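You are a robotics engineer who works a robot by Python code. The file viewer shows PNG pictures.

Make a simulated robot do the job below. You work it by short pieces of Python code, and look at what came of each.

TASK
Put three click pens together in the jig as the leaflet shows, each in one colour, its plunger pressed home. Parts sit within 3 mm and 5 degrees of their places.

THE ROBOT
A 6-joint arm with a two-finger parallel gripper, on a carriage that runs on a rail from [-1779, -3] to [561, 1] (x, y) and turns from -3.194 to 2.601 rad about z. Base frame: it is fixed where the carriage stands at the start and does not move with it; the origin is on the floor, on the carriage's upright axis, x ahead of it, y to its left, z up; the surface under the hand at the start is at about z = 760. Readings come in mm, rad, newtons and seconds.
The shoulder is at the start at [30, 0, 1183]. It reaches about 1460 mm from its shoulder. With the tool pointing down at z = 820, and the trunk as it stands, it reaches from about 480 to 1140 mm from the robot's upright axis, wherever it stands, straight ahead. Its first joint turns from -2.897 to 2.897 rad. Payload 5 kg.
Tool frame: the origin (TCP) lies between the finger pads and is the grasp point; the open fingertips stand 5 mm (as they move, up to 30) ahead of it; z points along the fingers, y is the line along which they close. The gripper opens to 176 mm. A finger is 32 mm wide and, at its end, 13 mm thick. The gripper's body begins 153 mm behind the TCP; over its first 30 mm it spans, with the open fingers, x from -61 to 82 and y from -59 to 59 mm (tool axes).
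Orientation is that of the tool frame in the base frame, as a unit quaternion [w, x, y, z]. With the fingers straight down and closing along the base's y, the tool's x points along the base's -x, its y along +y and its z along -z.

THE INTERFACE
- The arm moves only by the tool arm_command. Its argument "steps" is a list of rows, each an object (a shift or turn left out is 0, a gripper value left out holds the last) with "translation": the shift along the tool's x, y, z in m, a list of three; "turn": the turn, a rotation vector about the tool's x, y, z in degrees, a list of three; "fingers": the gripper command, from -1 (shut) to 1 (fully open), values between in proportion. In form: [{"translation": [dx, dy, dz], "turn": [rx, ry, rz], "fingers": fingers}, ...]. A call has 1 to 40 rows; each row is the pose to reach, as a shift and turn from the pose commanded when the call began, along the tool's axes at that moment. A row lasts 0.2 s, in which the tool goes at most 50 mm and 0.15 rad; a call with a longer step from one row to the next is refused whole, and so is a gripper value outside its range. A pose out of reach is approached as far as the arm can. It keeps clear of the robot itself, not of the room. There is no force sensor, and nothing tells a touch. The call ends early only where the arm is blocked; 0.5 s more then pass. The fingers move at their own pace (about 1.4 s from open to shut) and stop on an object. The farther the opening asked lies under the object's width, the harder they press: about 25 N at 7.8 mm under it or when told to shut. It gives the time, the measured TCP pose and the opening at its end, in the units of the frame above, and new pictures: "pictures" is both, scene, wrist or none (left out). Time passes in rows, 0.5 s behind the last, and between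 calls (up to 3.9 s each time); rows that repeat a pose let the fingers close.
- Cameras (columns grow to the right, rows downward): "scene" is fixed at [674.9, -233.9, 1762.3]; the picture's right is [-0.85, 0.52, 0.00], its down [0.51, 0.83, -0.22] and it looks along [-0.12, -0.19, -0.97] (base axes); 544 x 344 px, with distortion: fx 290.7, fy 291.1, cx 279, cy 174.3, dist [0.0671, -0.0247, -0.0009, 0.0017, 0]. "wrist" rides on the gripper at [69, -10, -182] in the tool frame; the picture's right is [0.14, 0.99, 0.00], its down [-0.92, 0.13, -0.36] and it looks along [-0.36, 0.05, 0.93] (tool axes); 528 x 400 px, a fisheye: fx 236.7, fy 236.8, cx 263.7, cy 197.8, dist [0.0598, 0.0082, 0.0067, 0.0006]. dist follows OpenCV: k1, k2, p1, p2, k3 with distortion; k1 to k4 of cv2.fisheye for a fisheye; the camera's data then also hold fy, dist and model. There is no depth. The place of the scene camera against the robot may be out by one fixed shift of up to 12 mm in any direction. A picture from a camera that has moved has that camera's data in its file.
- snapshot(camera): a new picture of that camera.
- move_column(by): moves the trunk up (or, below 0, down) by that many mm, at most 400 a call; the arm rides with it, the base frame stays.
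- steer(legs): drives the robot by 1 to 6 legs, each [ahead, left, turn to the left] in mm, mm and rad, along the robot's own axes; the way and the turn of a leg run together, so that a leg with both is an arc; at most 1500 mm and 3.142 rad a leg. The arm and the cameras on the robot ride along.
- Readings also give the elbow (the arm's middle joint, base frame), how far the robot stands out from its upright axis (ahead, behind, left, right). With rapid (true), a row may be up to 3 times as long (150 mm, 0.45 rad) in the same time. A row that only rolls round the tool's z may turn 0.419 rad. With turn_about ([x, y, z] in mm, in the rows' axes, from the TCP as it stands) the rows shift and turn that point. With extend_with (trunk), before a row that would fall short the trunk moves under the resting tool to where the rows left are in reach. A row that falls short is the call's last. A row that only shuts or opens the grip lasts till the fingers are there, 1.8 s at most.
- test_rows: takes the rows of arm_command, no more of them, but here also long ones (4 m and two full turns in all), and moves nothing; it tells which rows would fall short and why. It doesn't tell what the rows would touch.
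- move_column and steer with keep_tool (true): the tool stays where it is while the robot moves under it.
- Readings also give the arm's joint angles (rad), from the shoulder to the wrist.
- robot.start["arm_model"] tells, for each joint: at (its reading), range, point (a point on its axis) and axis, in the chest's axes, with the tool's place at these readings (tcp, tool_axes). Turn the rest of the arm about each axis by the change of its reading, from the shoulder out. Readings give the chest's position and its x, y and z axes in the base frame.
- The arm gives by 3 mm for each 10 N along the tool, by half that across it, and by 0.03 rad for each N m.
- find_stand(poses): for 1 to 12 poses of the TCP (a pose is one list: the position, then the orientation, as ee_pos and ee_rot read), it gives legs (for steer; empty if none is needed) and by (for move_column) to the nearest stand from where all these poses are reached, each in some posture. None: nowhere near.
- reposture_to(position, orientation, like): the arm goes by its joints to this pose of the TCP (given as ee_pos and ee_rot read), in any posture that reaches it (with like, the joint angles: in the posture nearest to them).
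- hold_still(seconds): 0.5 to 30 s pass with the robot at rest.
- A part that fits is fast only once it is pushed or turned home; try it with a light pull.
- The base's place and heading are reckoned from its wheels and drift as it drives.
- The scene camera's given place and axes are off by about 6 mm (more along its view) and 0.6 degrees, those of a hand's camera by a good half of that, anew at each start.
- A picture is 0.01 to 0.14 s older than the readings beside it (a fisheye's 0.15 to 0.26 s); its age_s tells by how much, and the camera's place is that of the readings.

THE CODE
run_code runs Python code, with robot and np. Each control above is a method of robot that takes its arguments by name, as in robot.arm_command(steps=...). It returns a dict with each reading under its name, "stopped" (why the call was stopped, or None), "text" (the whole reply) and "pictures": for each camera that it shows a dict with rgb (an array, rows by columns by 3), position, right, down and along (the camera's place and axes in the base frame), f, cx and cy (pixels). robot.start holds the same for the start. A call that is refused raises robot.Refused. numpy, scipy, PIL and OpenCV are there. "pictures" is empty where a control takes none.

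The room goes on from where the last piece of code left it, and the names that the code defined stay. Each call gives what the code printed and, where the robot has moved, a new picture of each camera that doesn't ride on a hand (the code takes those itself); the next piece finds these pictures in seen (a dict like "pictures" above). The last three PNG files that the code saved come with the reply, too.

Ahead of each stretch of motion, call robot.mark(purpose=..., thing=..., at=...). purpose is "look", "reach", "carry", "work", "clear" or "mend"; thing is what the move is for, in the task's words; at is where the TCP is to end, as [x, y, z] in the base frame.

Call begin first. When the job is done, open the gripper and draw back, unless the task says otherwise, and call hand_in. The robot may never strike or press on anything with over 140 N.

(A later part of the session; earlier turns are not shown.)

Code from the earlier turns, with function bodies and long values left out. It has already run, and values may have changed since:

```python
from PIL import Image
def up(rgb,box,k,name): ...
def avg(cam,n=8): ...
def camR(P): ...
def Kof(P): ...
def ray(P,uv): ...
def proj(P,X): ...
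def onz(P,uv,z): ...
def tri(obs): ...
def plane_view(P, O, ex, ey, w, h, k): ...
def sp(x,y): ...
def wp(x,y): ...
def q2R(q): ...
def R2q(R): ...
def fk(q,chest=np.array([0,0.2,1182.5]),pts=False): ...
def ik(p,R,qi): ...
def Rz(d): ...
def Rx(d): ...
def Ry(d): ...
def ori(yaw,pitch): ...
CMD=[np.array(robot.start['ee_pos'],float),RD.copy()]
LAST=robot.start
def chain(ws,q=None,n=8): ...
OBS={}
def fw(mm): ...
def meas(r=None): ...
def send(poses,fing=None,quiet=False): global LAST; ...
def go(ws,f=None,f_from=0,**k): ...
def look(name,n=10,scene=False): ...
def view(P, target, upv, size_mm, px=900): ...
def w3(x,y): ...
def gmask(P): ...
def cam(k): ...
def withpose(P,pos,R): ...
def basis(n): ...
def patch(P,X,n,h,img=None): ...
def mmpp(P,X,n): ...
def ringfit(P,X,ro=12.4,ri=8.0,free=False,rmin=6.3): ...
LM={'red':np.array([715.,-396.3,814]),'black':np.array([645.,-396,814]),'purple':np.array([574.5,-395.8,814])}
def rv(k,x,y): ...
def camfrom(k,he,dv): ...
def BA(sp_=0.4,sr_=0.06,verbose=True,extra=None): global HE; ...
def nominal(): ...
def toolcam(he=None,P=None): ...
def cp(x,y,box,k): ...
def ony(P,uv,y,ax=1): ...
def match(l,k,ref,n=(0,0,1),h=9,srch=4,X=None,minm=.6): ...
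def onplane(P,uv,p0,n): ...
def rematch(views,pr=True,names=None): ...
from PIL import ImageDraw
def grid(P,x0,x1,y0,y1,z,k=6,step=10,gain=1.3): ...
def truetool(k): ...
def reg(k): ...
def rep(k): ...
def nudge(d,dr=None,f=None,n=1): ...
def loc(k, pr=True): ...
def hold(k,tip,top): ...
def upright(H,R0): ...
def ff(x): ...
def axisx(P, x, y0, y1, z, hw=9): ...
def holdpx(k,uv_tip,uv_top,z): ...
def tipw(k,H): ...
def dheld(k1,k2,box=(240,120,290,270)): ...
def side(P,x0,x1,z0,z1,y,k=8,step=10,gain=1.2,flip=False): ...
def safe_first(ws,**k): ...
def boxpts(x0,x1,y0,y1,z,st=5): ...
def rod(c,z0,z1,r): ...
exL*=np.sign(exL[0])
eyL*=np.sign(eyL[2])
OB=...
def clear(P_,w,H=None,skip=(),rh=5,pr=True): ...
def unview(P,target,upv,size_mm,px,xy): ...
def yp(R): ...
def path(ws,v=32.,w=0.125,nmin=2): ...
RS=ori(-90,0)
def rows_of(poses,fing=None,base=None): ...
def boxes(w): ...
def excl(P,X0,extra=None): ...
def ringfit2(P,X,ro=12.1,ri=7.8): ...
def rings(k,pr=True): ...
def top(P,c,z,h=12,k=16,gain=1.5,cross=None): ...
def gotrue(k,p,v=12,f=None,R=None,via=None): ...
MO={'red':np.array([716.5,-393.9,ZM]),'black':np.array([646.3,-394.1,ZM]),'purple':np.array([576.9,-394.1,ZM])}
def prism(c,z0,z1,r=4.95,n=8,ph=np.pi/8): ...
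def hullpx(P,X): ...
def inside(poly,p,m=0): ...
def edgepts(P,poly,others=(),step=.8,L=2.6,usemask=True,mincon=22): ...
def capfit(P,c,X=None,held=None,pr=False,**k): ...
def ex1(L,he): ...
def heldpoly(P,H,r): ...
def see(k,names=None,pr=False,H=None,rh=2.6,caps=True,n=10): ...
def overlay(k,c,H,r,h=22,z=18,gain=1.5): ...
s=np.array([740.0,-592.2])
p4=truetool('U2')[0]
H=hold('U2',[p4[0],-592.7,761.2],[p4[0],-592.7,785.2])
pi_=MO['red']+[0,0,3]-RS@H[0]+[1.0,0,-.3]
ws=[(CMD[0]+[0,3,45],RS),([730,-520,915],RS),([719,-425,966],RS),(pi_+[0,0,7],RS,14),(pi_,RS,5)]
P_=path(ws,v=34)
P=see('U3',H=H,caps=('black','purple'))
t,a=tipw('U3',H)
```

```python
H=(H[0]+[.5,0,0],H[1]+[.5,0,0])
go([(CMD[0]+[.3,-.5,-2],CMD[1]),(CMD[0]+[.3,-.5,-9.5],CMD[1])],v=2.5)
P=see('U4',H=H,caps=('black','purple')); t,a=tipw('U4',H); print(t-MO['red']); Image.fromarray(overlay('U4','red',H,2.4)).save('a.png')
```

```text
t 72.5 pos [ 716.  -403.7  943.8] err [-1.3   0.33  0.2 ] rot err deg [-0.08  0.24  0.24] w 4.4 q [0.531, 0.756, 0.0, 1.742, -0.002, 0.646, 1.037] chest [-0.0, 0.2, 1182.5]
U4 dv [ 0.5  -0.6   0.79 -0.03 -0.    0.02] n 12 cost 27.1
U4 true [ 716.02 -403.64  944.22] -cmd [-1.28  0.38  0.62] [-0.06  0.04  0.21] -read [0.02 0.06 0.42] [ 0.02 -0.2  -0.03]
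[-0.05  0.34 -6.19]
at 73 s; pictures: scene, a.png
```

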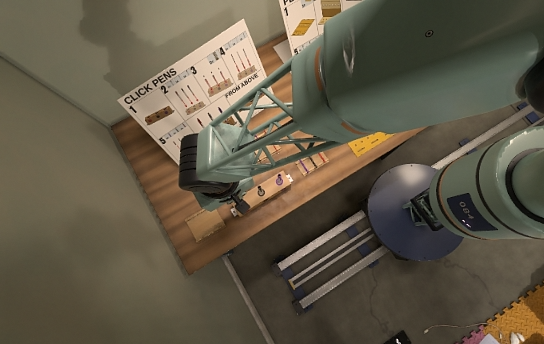

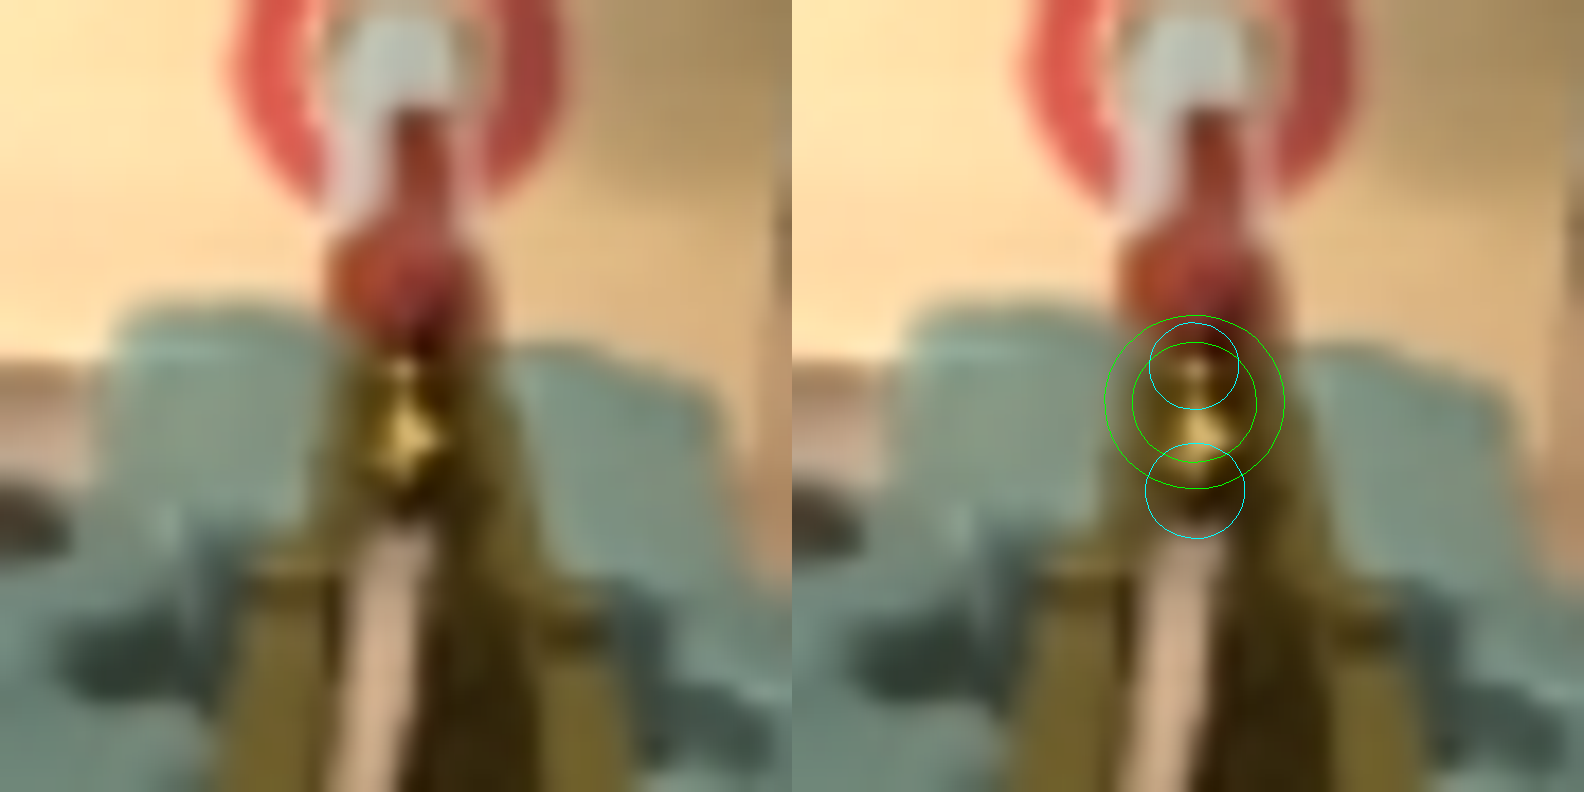

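```python
send([(CMD[0]+[0,0,-2.5],CMD[1])]+[(CMD[0]+[0,0,-4.5],CMD[1])]*3,[None,None,None,fw(16)])
P=see('U5'); Image.fromarray(overlay('U5','red',None,2.4,z=12)).save('a.png'); OB.pop('sp0',None)
def rodfit(x,y0,y1,z,views,hw=5):
    xs={k:axisx(cam(k),x,y0,y1,z,hw) for k in views}
    A_=np.array([[1,(x-cam(k)['position'][0])/(cam(k)['position'][2]-z)] for k in xs]); s=np.linalg.lstsq(A_,list(xs.values()),rcond=None)[0]
    return s[0],z+s[1],np.round(A_@s-list(xs.values()),1)
def lumcen(P,x,y0,y1,z,hw=5):
    g=plane_view(P,[x-hw,y0,z],[1,0,0],[0,1,0],2*hw,y1-y0,10).astype(float).mean(0); t=np.linspace(0,1,len(g))[:,None]
    d=np.linalg.norm(g-(g[:8].mean(0)*(1-t)+g[-8:].mean(0)*t),axis=1); i=np.where(d>d.max()/2)[0]; return x-hw+(i[0]+i[-1])/20,(i[-1]-i[0]+1)/10
for x,vs in ((592.3,'B C K1 T1 U1'),(557.5,'A B C K1 T1 U1 0'),(522.8,'A B C T1 U1 0 S1')): print(rodfit(x,-560,-520,774,vs.split()))
for x,vs in ((472,'A B C S1 S5 U5 F'),(437,'A B C S1 S5 U5 F'),(402,'A B C S1 S5 U5 F')): print(rodfit(x,-416,-390,774,vs.split(),hw=7))
Image.fromarray(np.hstack([grid(cam(k),500,610,-610,-475,774,6,gain=1.1) for k in ('T1','U1')])).save('b.png')
q=np.array(LAST['joint angles'])
for yi in (-105,-120,-135):
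    print(yi); chain([CMD,([523,-562,799],ori(-90,30)),([600,-450,1000],ori(-95,-10)),([577,-370,1010],ori(yi,-60)),([577,-370,950],ori(yi,-60)),([717,-370,950],ori(yi,-60))],q=q,n=10)
```

```text
t 73.6 pos [ 716.7 -404.6  938.9] err [-0.6  -0.57 -0.2 ] rot err deg [-0.08  0.24  0.24] w 16.2 q [0.531, 0.761, 0.0, 1.744, -0.002, 0.639, 1.037] chest [-0.0, 0.2, 1182.5]
U5 dv [-1.19  0.16  0.54  0.05  0.11  0.04] n 11 cost 29.3
U5 true [ 715.98 -403.79  938.76] -cmd [-1.31  0.23 -0.34] [0.03 0.09 0.22] -read [-0.72  0.81 -0.14] [ 0.11 -0.15 -0.03]
(np.float64(592.2948358159147), np.float64(773.8187987099986), array([-0.3,  0.3, -0.2,  0.4, -0.2]))
(np.float64(557.0057844060566), np.float64(774.2533945059175), array([ 0. , -1.1, -0.9,  2.7, -0.4, -1.4,  1.1]))
(np.float64(522.1403747848915), np.float64(772.9428247052676), array([ 0.1, -0.7,  0.5,  0.3, -0.4,  0.2,  0.1]))
(np.float64(472.0625471064504), np.float64(772.7397123403919), array([ 0.3, -1.2,  0.7,  1.2,  0.3, -0.9, -0.4]))
(np.float64(436.8594462351097), np.float64(773.269597618419), array([ 0.2,  0.1,  0.3,  0.4, -0.6,  0.2, -0.6]))
(np.float64(402.52507289431236), np.float64(773.5089757893187), array([ 0.2, -0.7, -0.2,  4.4, -1.8, -0.9, -1. ]))
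-105
[ 523 -562  799] [0.98 1.06 0.   1.51 0.33 1.04 0.36] 0.0 
[ 600 -450 1000] [ 0.6   0.59  0.    1.97 -0.31  0.52  1.33] 0.0 
[ 577 -370 1010] [ 0.15  0.76  0.    2.16 -1.33  1.09  2.89] 0.0 
[ 577 -370  950] [ 0.15  0.85  0.    2.15 -1.38  1.07  2.98] 0.0 
[ 717 -370  950] [ 0.12  0.93  0.    1.82 -1.23  1.14  2.72] 0.0 
-120
[ 523 -562  799] [0.98 1.06 0.   1.51 0.33 1.04 0.36] 0.0 
[ 600 -450 1000] [ 0.6   0.59  0.    1.97 -0.31  0.52  1.33] 0.0 
[ 577 -370 1010] [ 0.17  0.8   0.    1.99 -1.06  1.2   2.79] 0.0 
[ 577 -370  950] [ 0.17  0.89  0.    1.98 -1.09  1.16  2.86] 0.0 
[ 717 -370  950] [ 0.14  0.99  0.    1.63 -0.99  1.29  2.64] 0.0 
-135
[ 523 -562  799] [0.98 1.06 0.   1.51 0.33 1.04 0.36] 0.0 
[ 600 -450 1000] [ 0.6   0.59  0.    1.97 -0.31  0.52  1.33] 0.0 
[ 577 -370 1010] [ 0.22  0.85  0.    1.83 -0.85  1.33  2.74] 0.0 
[ 577 -370  950] [ 0.22  0.93  0.    1.82 -0.87  1.28  2.8 ] 0.0 
[ 717 -370  950] [ 0.18  1.05  0.    1.44 -0.8   1.47  2.62] 0.0
at 74 s; pictures: scene, a.png, b.png
```

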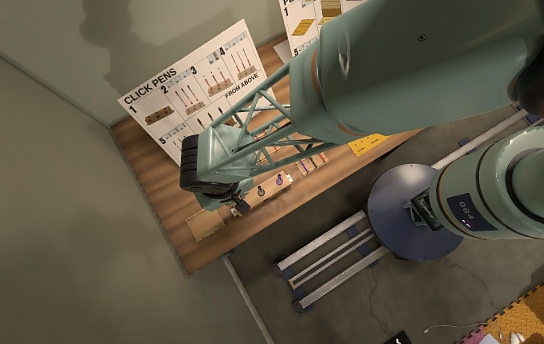

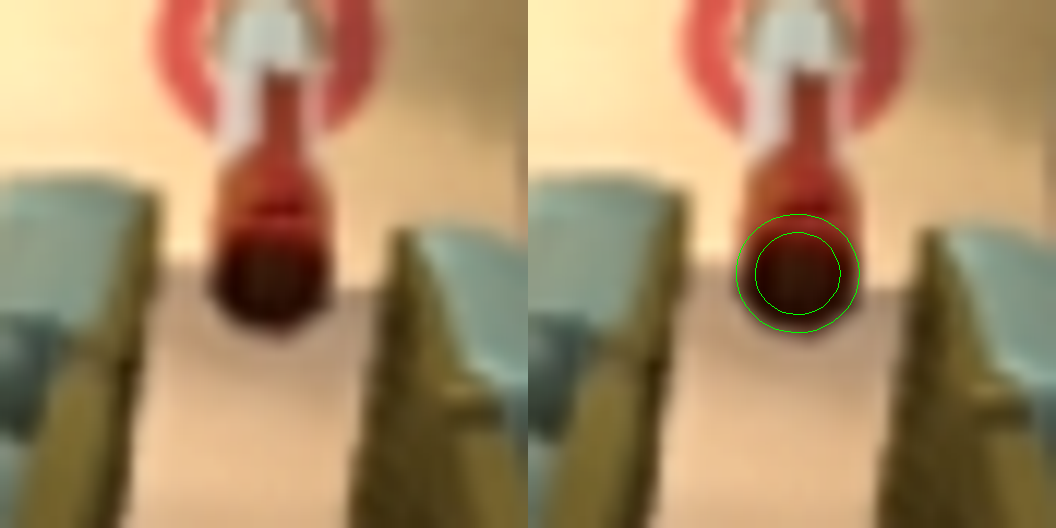

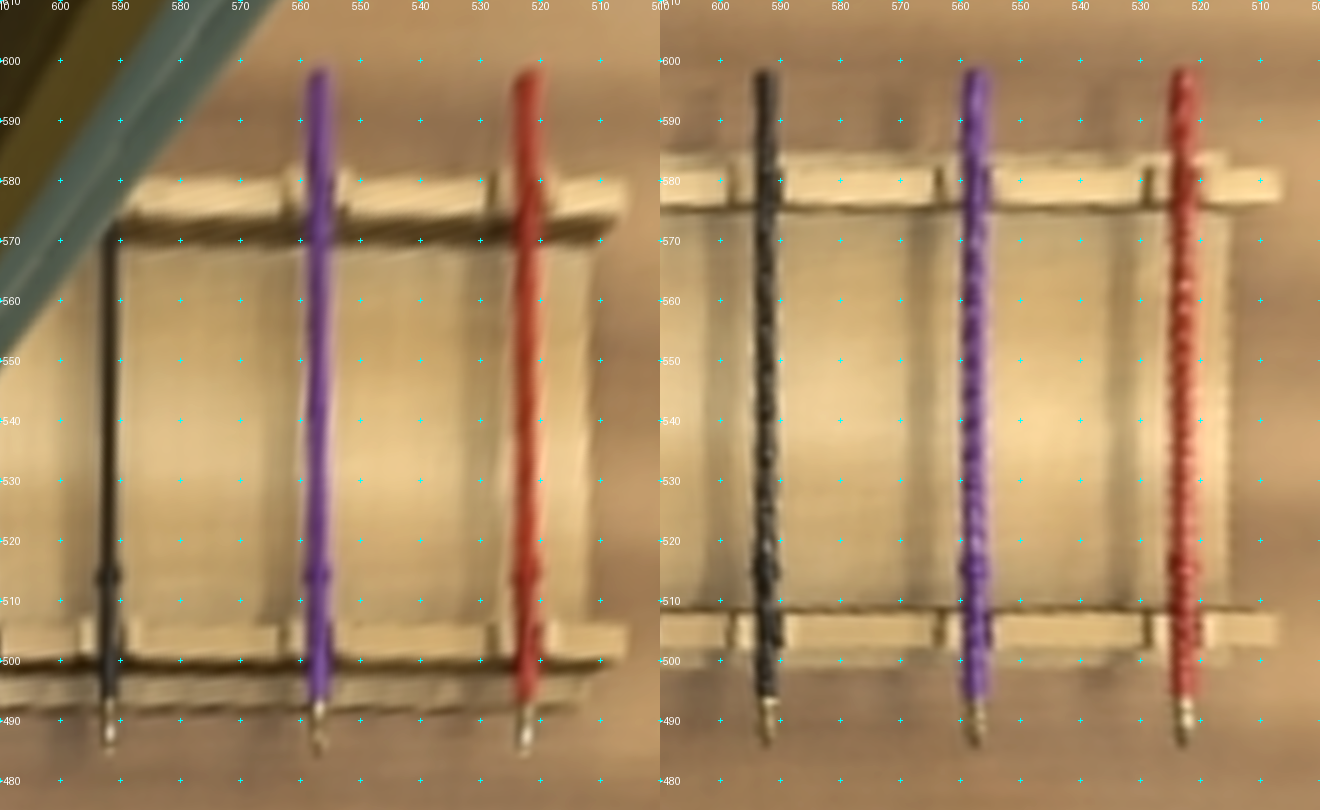

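```python
OB['refills']=np.vstack([boxpts(505,610,-582,-575.5,773),boxpts(505,610,-508,-502,773),boxpts(505,610,-582,-502,765.5)])
OB['plungers']=np.vstack([boxpts(385,492,-428,-421.5,773),boxpts(385,492,-384,-378,773),boxpts(385,492,-428,-378,765.5)])
RP=ori(-90,30); x=592.2
ws=[(CMD[0]+[-3,-14,12],RS,14),([660,-490,930],ori(-90,8)),([600,-556,860],ori(-90,25)),([x,-562,825],RP,22),([x,-562,800.3],RP,11)]
P_=path(ws,v=34); clear(P_,16); t=robot.test_rows(steps=rows_of(P_))['text']; print(t)
print([np.round(p) for p in fk(ik(*P_[-1],np.array([.9,1.06,0,1.5,.33,1.04,.36]))[0],pts=True)[2]])
print(LM['Lcor'],LM['Lcor']+eyL*300,LM['Lcor']+eyL*300+exL*420)
```

```text
13 rows; clearances {'leaflet': (23.1, 12, 'box3'), 'table': (8.5, 12, 'box0'), 'plate': (43.9, 12, 'box1'), 'red': (8.5, 0, 'box0'), 'black': (38.7, 2, 'box0'), 'refills': (2.6, 12, 'box0')}
every row is in reach
[array([  30.,    0., 1004.]), array([  30.,    0., 1182.]), array([ 136., -137., 1271.]), array([ 396., -475., 1436.]), array([ 474., -575., 1343.]), array([ 592., -728., 1089.]), array([ 592., -693., 1028.])]
[ 424.13 -669.73  768.05] [ 439.88 -817.24 1028.8 ] [ 857.5  -772.67 1028.8 ]
at 74 s; pictures: scene
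```

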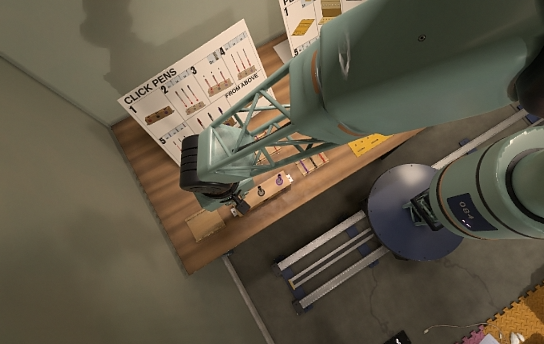

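```python
def drawhand(Sc,p,R,z=9):
    c=proj(Sc,p-R[:,2]*200)[0].astype(int); box=(c[0]-45,c[1]-45,c[0]+45,c[1]+45)
    im=Image.fromarray(Sc['rgb']).crop(box).resize((90*z,90*z),Image.LANCZOS); d=ImageDraw.Draw(im)
    for (lo,hi),colr in zip(boxes(16)[3:],('yellow','cyan')):
        cs=np.array([[x,y,zz] for x in(lo[0],hi[0]) for y in(lo[1],hi[1]) for zz in(lo[2],hi[2])]); q=(proj(Sc,p+cs@R.T+[-3,-3,-3])-box[:2]+.5)*z
        for i in range(8):
            for b in (1,2,4):
                if not i&b: d.line([tuple(q[i]),tuple(q[i|b])],fill=colr)
    return np.array(im)
Sn=avg('scene',4)
Image.fromarray(np.vstack([np.hstack([drawhand(OBS[k]['scene'],*truetool(k)) for k in 'AB']),np.hstack([drawhand(OBS['C']['scene'],*truetool('C')),drawhand(Sn,*truetool('U5'))])])).save('a.png')
```

```text
at 74 s; pictures: a.png
```

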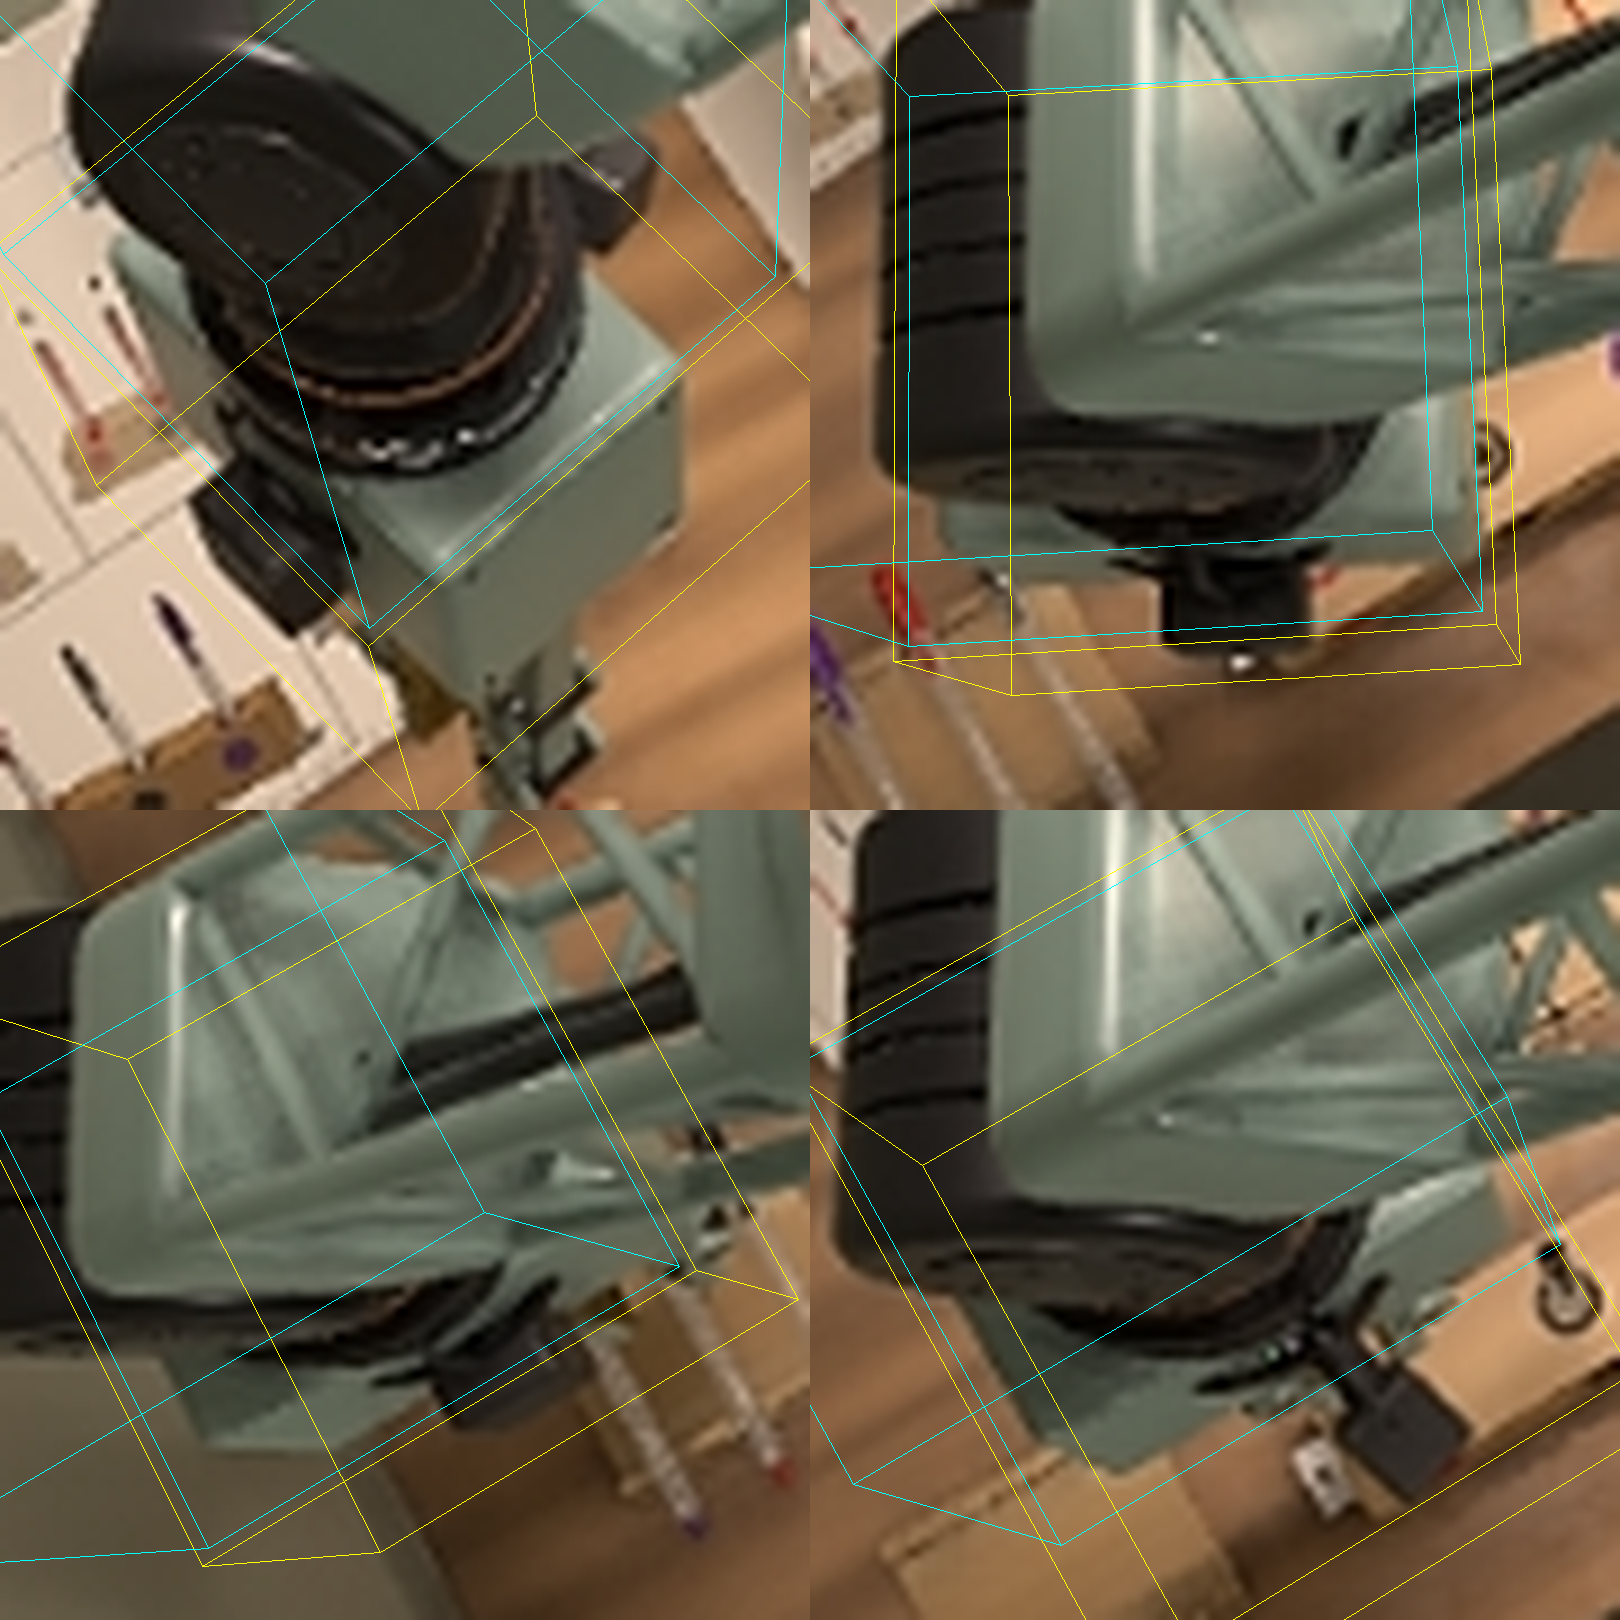

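```python
robot.mark(purpose='reach',thing='black refill',at=[592,-562,800])
send(P_)
P=see('V1'); p,R=truetool('V1'); print(p,'corner',p+R@[-15.4,0,28])
Image.fromarray(grid(cam('V1'),505,625,-610,-475,773.5,7,gain=1.2)).save('b.png'); up(P['rgb'],(0,0,528,400),3,'a.png')
print([lumcen(cam('V1'),592.2,y,y+6,773.5,4) for y in (-535,-525,-499)])
```

```text
t 76.6 pos [ 592.2 -560.7  799.5] err [ 0.   1.3 -0.8] rot err deg [ 0.1   0.26 -0.02] w 16.2 q [0.913, 1.103, 0.0, 1.391, 0.349, 1.103, 0.431] chest [-0.0, 0.3, 1182.5]
V1 dv [0.19 0.1  0.18 0.07 0.02 0.26] n 9 cost 14.7
V1 true [ 591.85 -560.9   801.15] -cmd [-0.35  1.1   0.85] [0.12 0.28 0.03] -read [-0.35 -0.2   1.65] [0.02 0.02 0.04]
[ 591.85 -560.9   801.15] corner [ 591.69 -560.17  769.2 ]
[(np.float64(591.95), np.float64(3.0)), (np.float64(591.9000000000001), np.float64(3.1)), (np.float64(591.85), np.float64(3.0))]
at 77 s; pictures: scene, b.png, a.png
```

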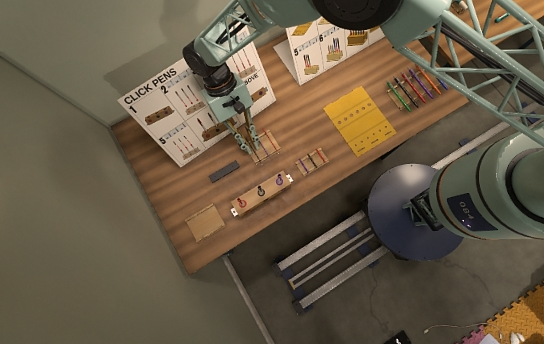

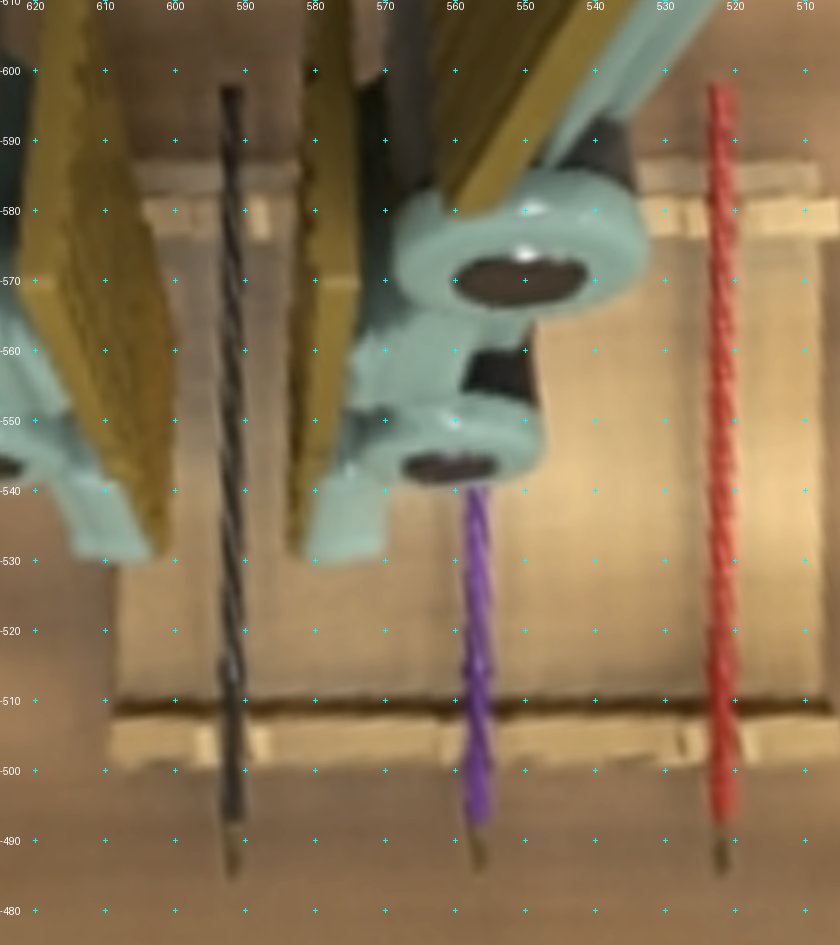

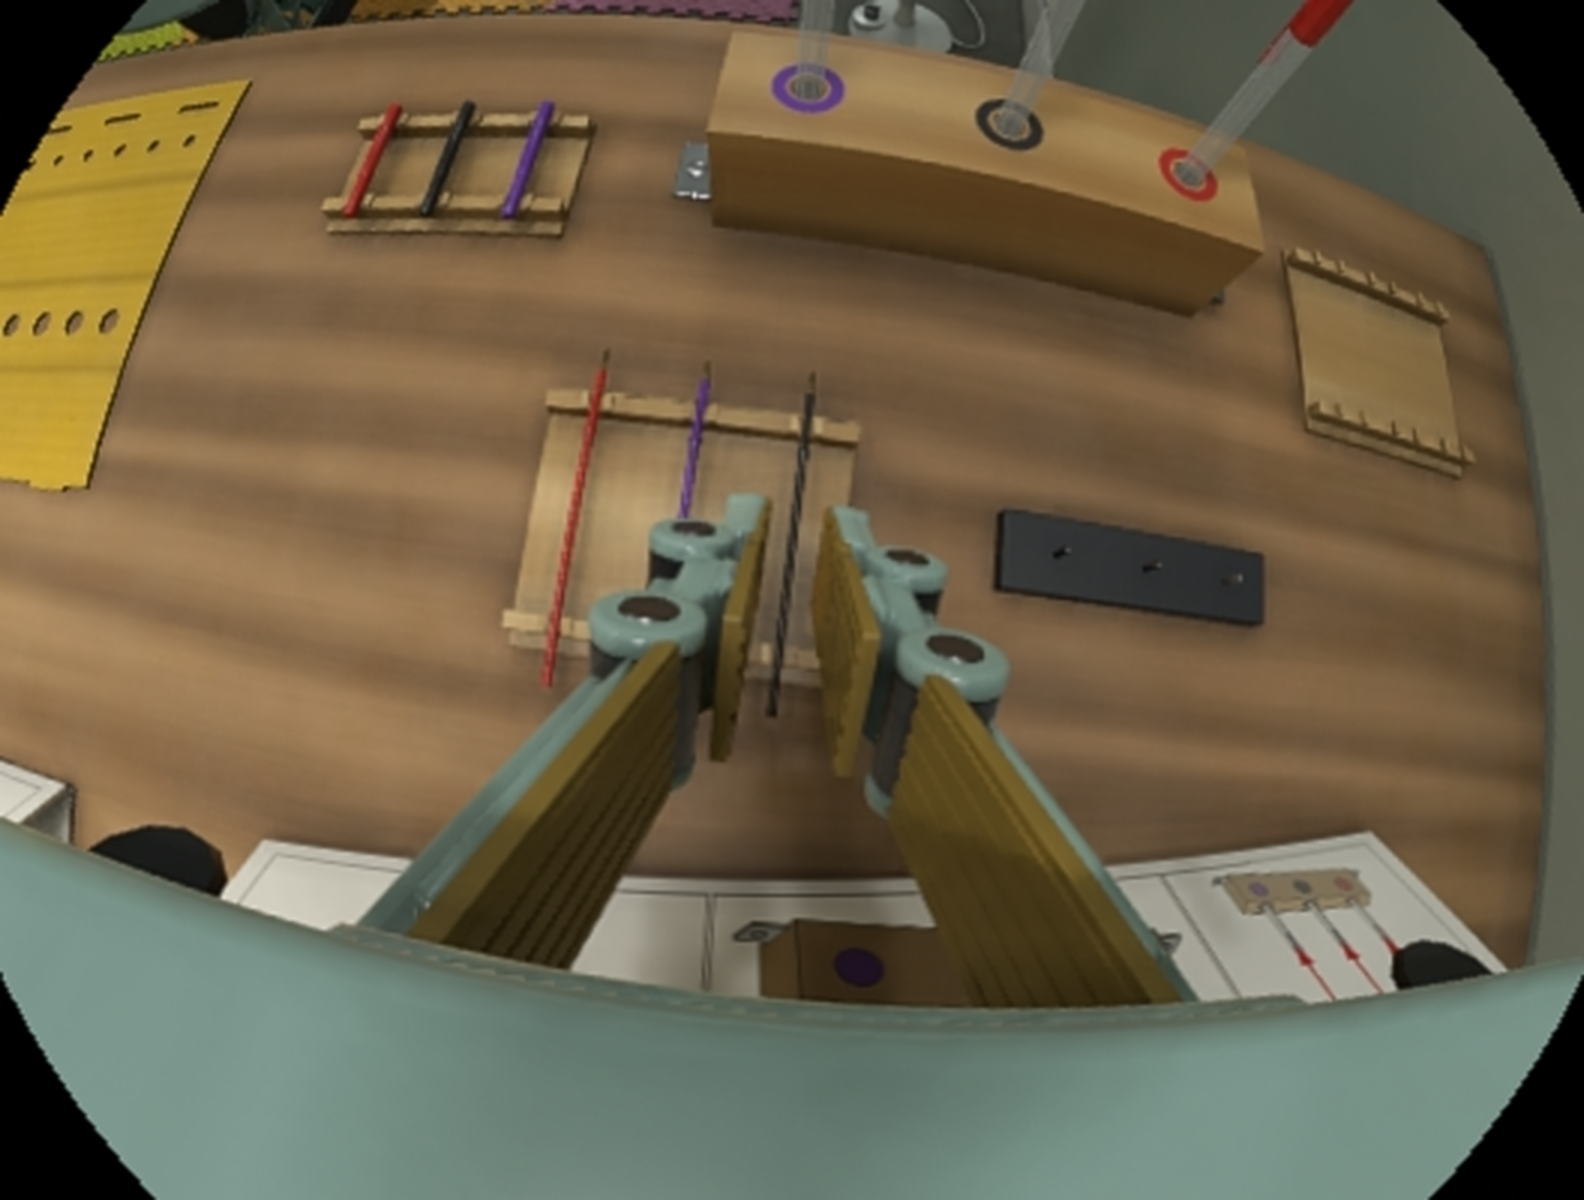

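```python
send([(CMD[0]+[0,0,-1.2],CMD[1])]*2,[None,-1])
P=see('V2'); p,R=truetool('V2'); print(p,'corner',p+R@[-15.4,0,28])
Image.fromarray(grid(cam('V2'),565,615,-610,-475,773.5,7,gain=1.2)).save('b.png')
xt=lumcen(cam('V2'),592,-500,-494,773.5,4); print(xt,lumcen(cam('V2'),592,-526,-518,773.5,4))
H=hold('V2',[xt[0],-484.8,773.5],[p[0]-.1,-598,773.5])
def carry_ws(c,H,yi,a,lift,h):
    Ri=upright(H,ori(yi,a-90)); pi_=MO[c]+[0,0,h]-Ri@H[0]; return Ri,pi_
Ri,pi_=carry_ws('black',H,-115,30,0,6); print(pi_)
ws=[(CMD[0]+[0,2,30],RP,20),([605,-535,910],ori(-94,8)),([632,-450,1010],ori(-105,-30)),(pi_+[-2,-6,22],ori(-114,-57)),(pi_,Ri,8)]
P_=path(ws,v=34); clear(P_,3,H,rh=1.6); print(robot.test_rows(steps=rows_of(P_))['text']); print(np.array([p+R@H[0] for p,R in P_]))
```

```text
t 77.4 pos [ 591.4 -561.6  797.1] err [-0.8  0.4 -2. ] rot err deg [ 0.08  0.12 -0.14] w 3.3 q [0.913, 1.103, 0.0, 1.391, 0.347, 1.101, 0.429] chest [-0.0, 0.2, 1182.5]
V2 dv [-0.08 -0.2  -0.12  0.06 -0.04  0.17] n 9 cost 12.9
V2 true [ 591.31 -561.63  799.19] -cmd [-0.89  0.37  0.09] [-0.01  0.22 -0.03] -read [-0.09 -0.03  2.09] [-0.08  0.1   0.11]
[ 591.31 -561.63  799.19] corner [ 591.19 -560.97  767.24]
(np.float64(591.7), np.float64(2.9)) (np.float64(591.55), np.float64(3.0))
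tip [53.7   0.44 60.65] top [-44.35   0.02   4.07]
[ 656.96 -370.85  990.71]
21 rows; clearances {'leaflet': (26.2, 0, 'box3'), 'table': (14.1, 0, 'box0'), 'black': (6.0, 20, 'held'), 'refills': (6.1, 0, 'held')}
every row is in reach
[[ 592.64 -484.99  780.64]
 [ 592.64 -483.82  796.44]
 [ 593.61 -481.74  814.9 ]
 [ 598.11 -478.85  830.83]
 [ 604.26 -476.18  844.93]
 [ 609.91 -473.45  857.85]
 [ 614.8  -469.36  871.62]
 [ 619.59 -463.94  886.95]
 [ 624.17 -457.59  902.18]
 [ 628.41 -450.68  915.62]
 [ 632.25 -443.57  925.6 ]
 [ 635.63 -436.63  930.44]
 [ 638.81 -429.21  930.31]
 [ 642.07 -419.37  930.55]
 [ 644.62 -409.01  931.82]
 [ 646.13 -400.52  933.57]
 [ 646.57 -396.65  934.66]
 [ 646.52 -395.48  931.88]
 [ 646.4  -394.63  924.93]
 [ 646.29 -394.25  917.27]
 [ 646.24 -394.2   913.88]]
at 77 s; pictures: scene, b.png
```

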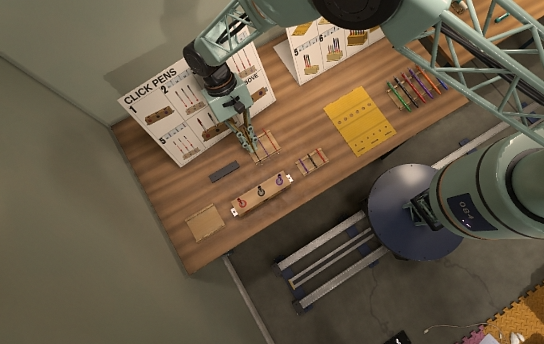

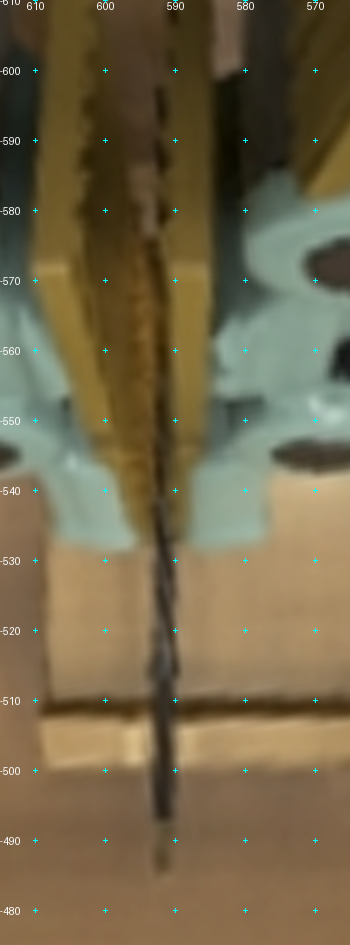

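```python
robot.mark(purpose='carry',thing='black refill',at=[657,-371,945])
send(P_)
P=see('V3',H=H,rh=1.6,pr=True); t,a=tipw('V3',H); print(t-MO['black'],a); Image.fromarray(overlay('V3','black',H,.8)).save('b.png'); up(P['rgb'],(0,0,528,400),3,'a.png')
```

```text
t 82.0 pos [ 657.5 -371.6  989.6] err [ 0.54 -0.75 -1.11] rot err deg [ 0.02 -0.07  0.12] w 3.3 q [0.145, 0.869, 0.0, 1.855, -1.093, 1.206, 2.709] chest [0.2, 0.2, 1182.5]
V3 red [ 0.11 -0.02  0.58  0.09] 5.8 828
V3 black [ 0.08  0.04  0.61 -0.01] 5.4 846
V3 purple [ 0.    0.26  0.71 -0.02] 6.3 764
red n 49 shift px [ 0.05 -0.11] bias -0.04 sd [0.05 0.11] rms 0.52 -> on z [ 716.21 -394.06  907.92]
black n 28 shift px [0.01 0.68] bias -0.1 sd [0.09 0.26] rms 0.97 -> on z [ 645.78 -395.56  907.88]
purple n 25 shift px [ 0.08 -0.35] bias -0.07 sd [0.12 0.19] rms 0.44 -> on z [ 577.29 -393.26  907.89]
V3 dv [ 0.52  0.29  0.97 -0.07  0.05 -0.01] n 17 cost 29.4
V3 true [ 657.28 -371.    991.35] -cmd [ 0.31 -0.15  0.64] [-0.09 -0.06  0.05] -read [-0.22  0.6   1.75] [-0.12  0.   -0.07]
[ 0.42 -0.28  6.67] [ 0. -0. -1.]
at 82 s; pictures: scene, b.png, a.png
```

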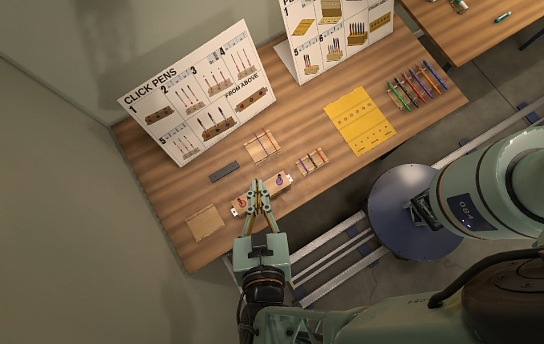

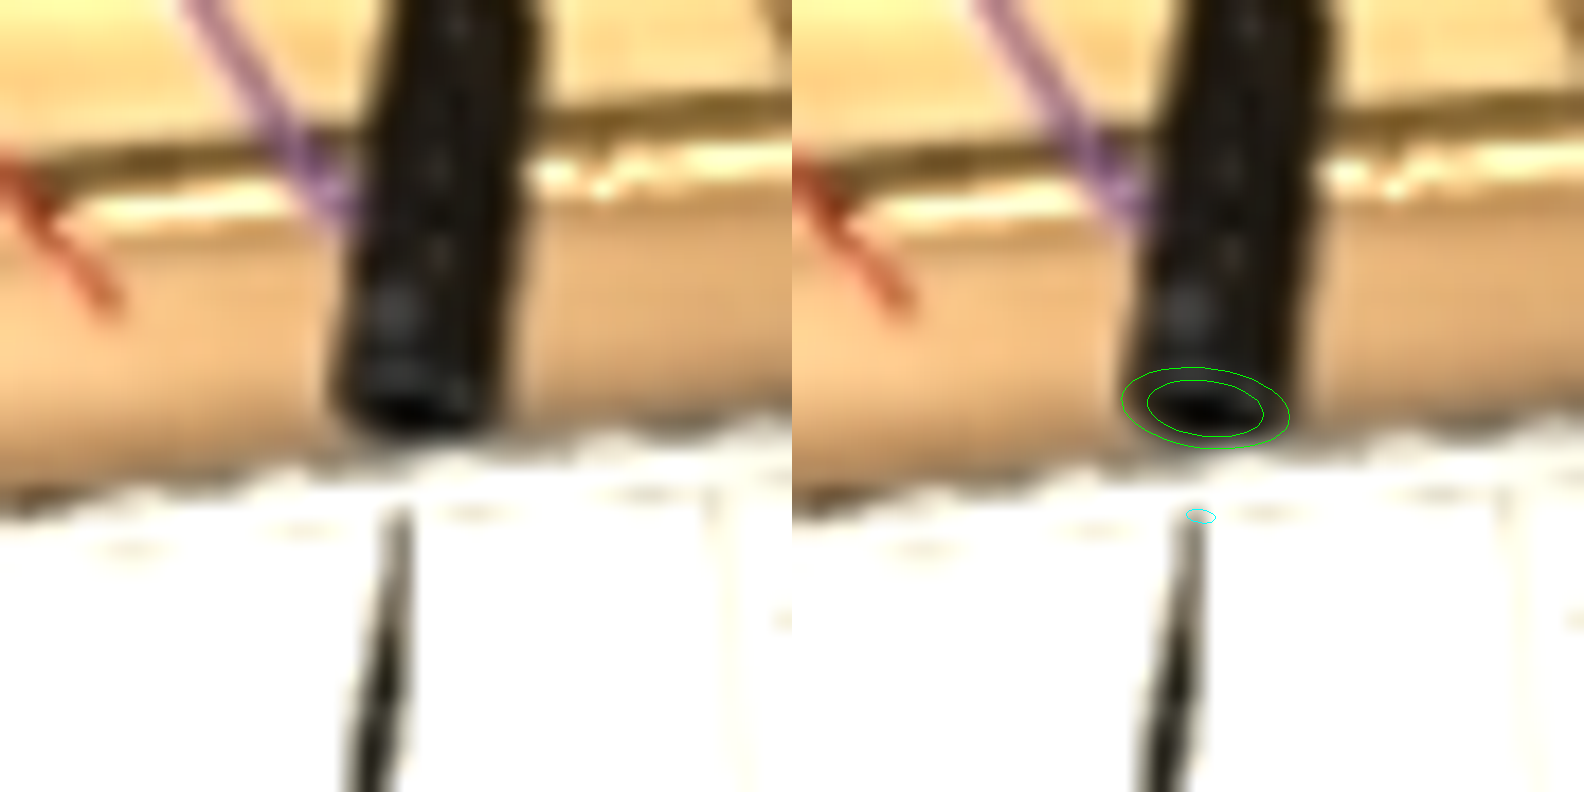

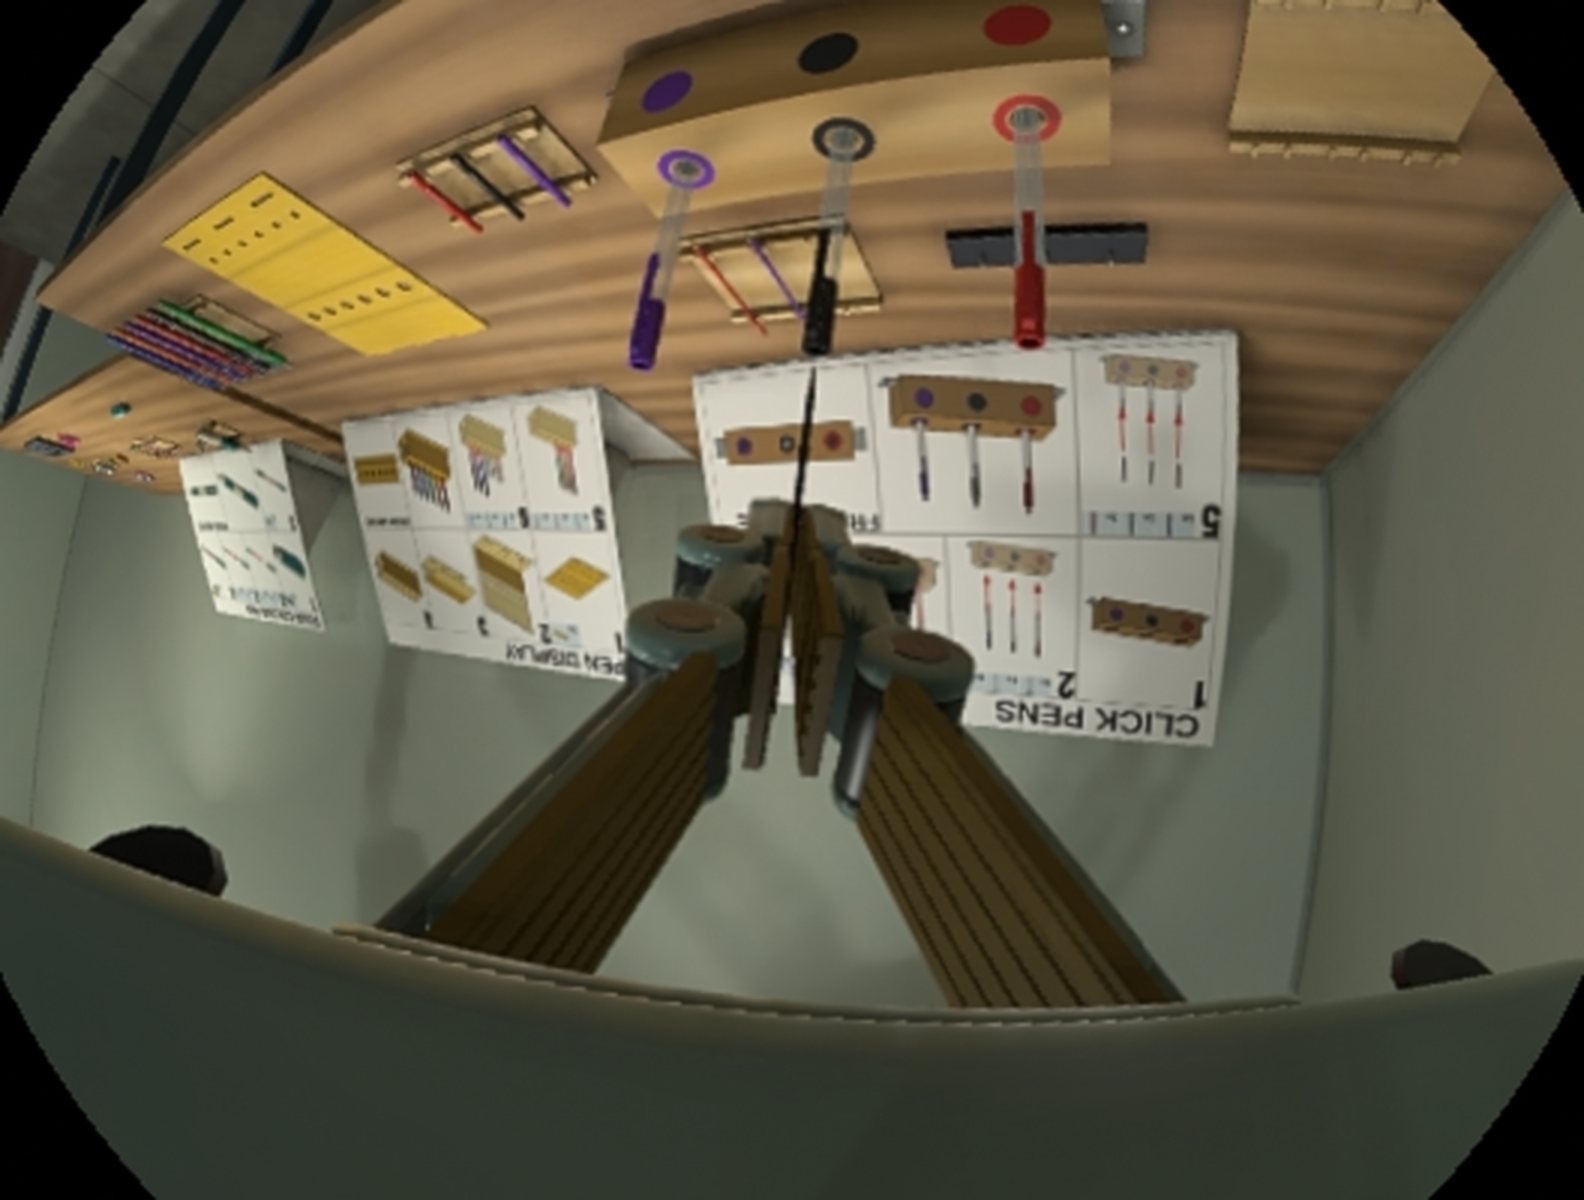

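```python
go([(CMD[0]+[-.3,.2,-13],CMD[1],4.5),(CMD[0]+[-.3,.2,-48.5],CMD[1],10)])
P=see('V4',H=H,rh=1.6,caps=('red','purple')); t,a=tipw('V4',H); print(t-MO['black'],a)
def crop(k,box,z=8,gain=1.3): 
    im=Image.fromarray(np.clip(OBS[k]['rgb']*gain,0,255).astype(np.uint8)).crop(box); return np.array(im.resize((im.width*z,im.height*z),Image.BICUBIC).rotate(180))
Image.fromarray(crop('V4',(225,50,315,200))).save('a.png')
```

```text
t 84.0 pos [ 656.7 -370.2  942.6] err [0.04 0.45 0.39] rot err deg [ 0.16 -0.1   0.1 ] w 3.3 q [0.145, 0.934, 0.0, 1.848, -1.114, 1.18, 2.765] chest [-0.0, 0.2, 1182.5]
V4 dv [-0.12 -0.58 -0.11  0.05  0.09 -0.05] n 13 cost 30.4
V4 true [ 656.3  -371.14  941.66] -cmd [-0.36 -0.49 -0.55] [-0.01 -0.04 -0.02] -read [-0.4  -0.94 -0.94] [-0.17  0.06 -0.13]
[ -0.61  -0.3  -43.05] [ 0. -0. -1.]
at 84 s; pictures: scene, a.png
```

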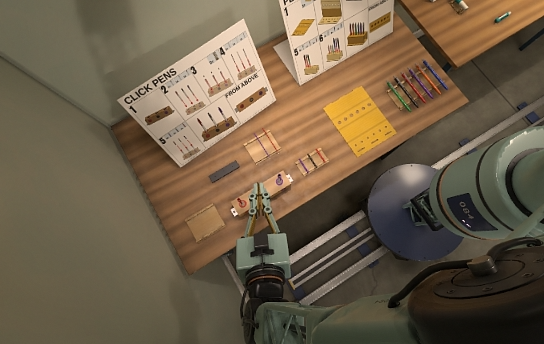

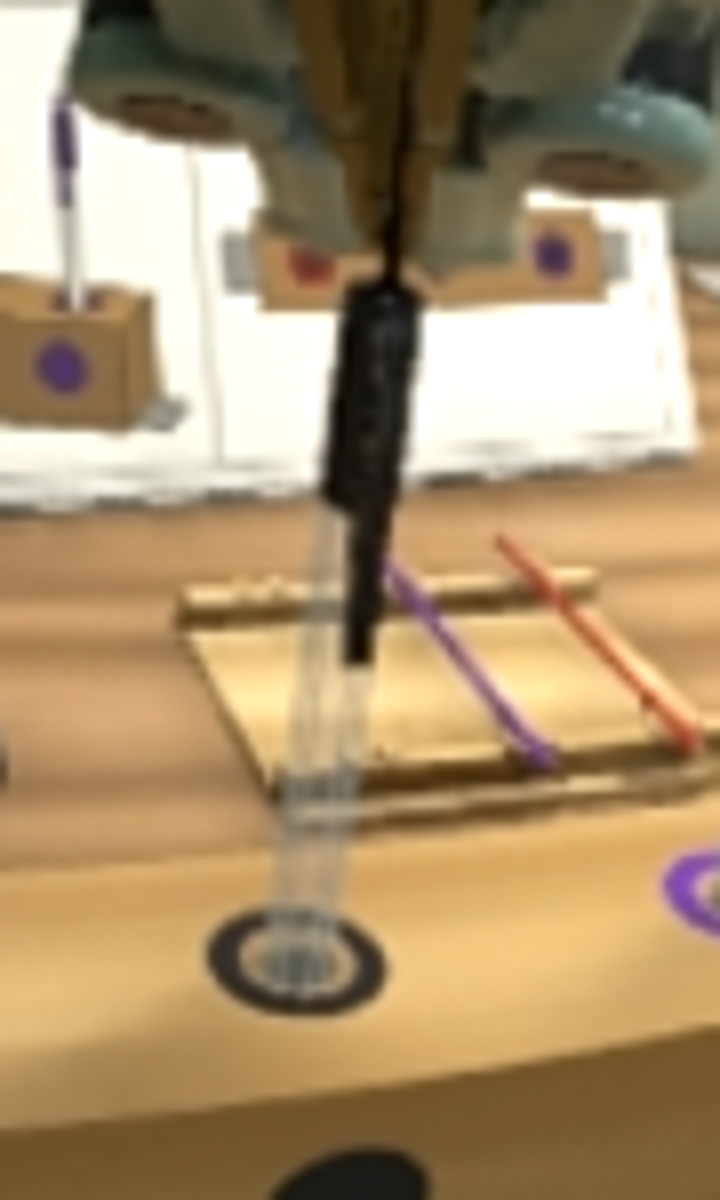

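```python
robot.mark(purpose='clear',thing='black refill',at=[640,-400,970])
nudge([0,0,0],f=fw(16))
P=see('V5'); Image.fromarray(crop('V5',(195,50,375,200),z=7,gain=1.1)).save('a.png')
x=557.0
ws=[(CMD[0]+[-1,-3,16],CMD[1],14),([625,-440,975],ori(-106,-32)),([572,-530,900],ori(-94,12)),([x,-560,835],ori(-90,28),24),([x+.3,-562.5,799.6],RP,11)]
P_=path(ws,v=34); clear(P_,16); t=robot.test_rows(steps=rows_of(P_))['text']; print(t)
```

```text
t 84.7 pos [ 656.7 -370.3  942.6] err [0.04 0.35 0.39] rot err deg [ 0.16 -0.1   0.1 ] w 16.1 q [0.147, 0.934, 0.0, 1.848, -1.114, 1.178, 2.765] chest [-0.0, 0.2, 1182.5]
V5 dv [ 0.37 -0.07  0.45  0.08  0.02  0.  ] n 14 cost 22.1
V5 true [ 656.96 -370.83  942.05] -cmd [ 0.3  -0.18 -0.15] [ 0.08 -0.12  0.02] -read [ 0.26 -0.53 -0.55] [-0.09 -0.02 -0.09]
22 rows; clearances {'leaflet': (25.3, 21, 'box3'), 'table': (7.8, 21, 'box0'), 'red': (27.9, 0, 'box1'), 'black': (12.6, 0, 'box0'), 'refills': (1.8, 21, 'box0')}
every row is in reach
at 85 s; pictures: scene, a.png
```

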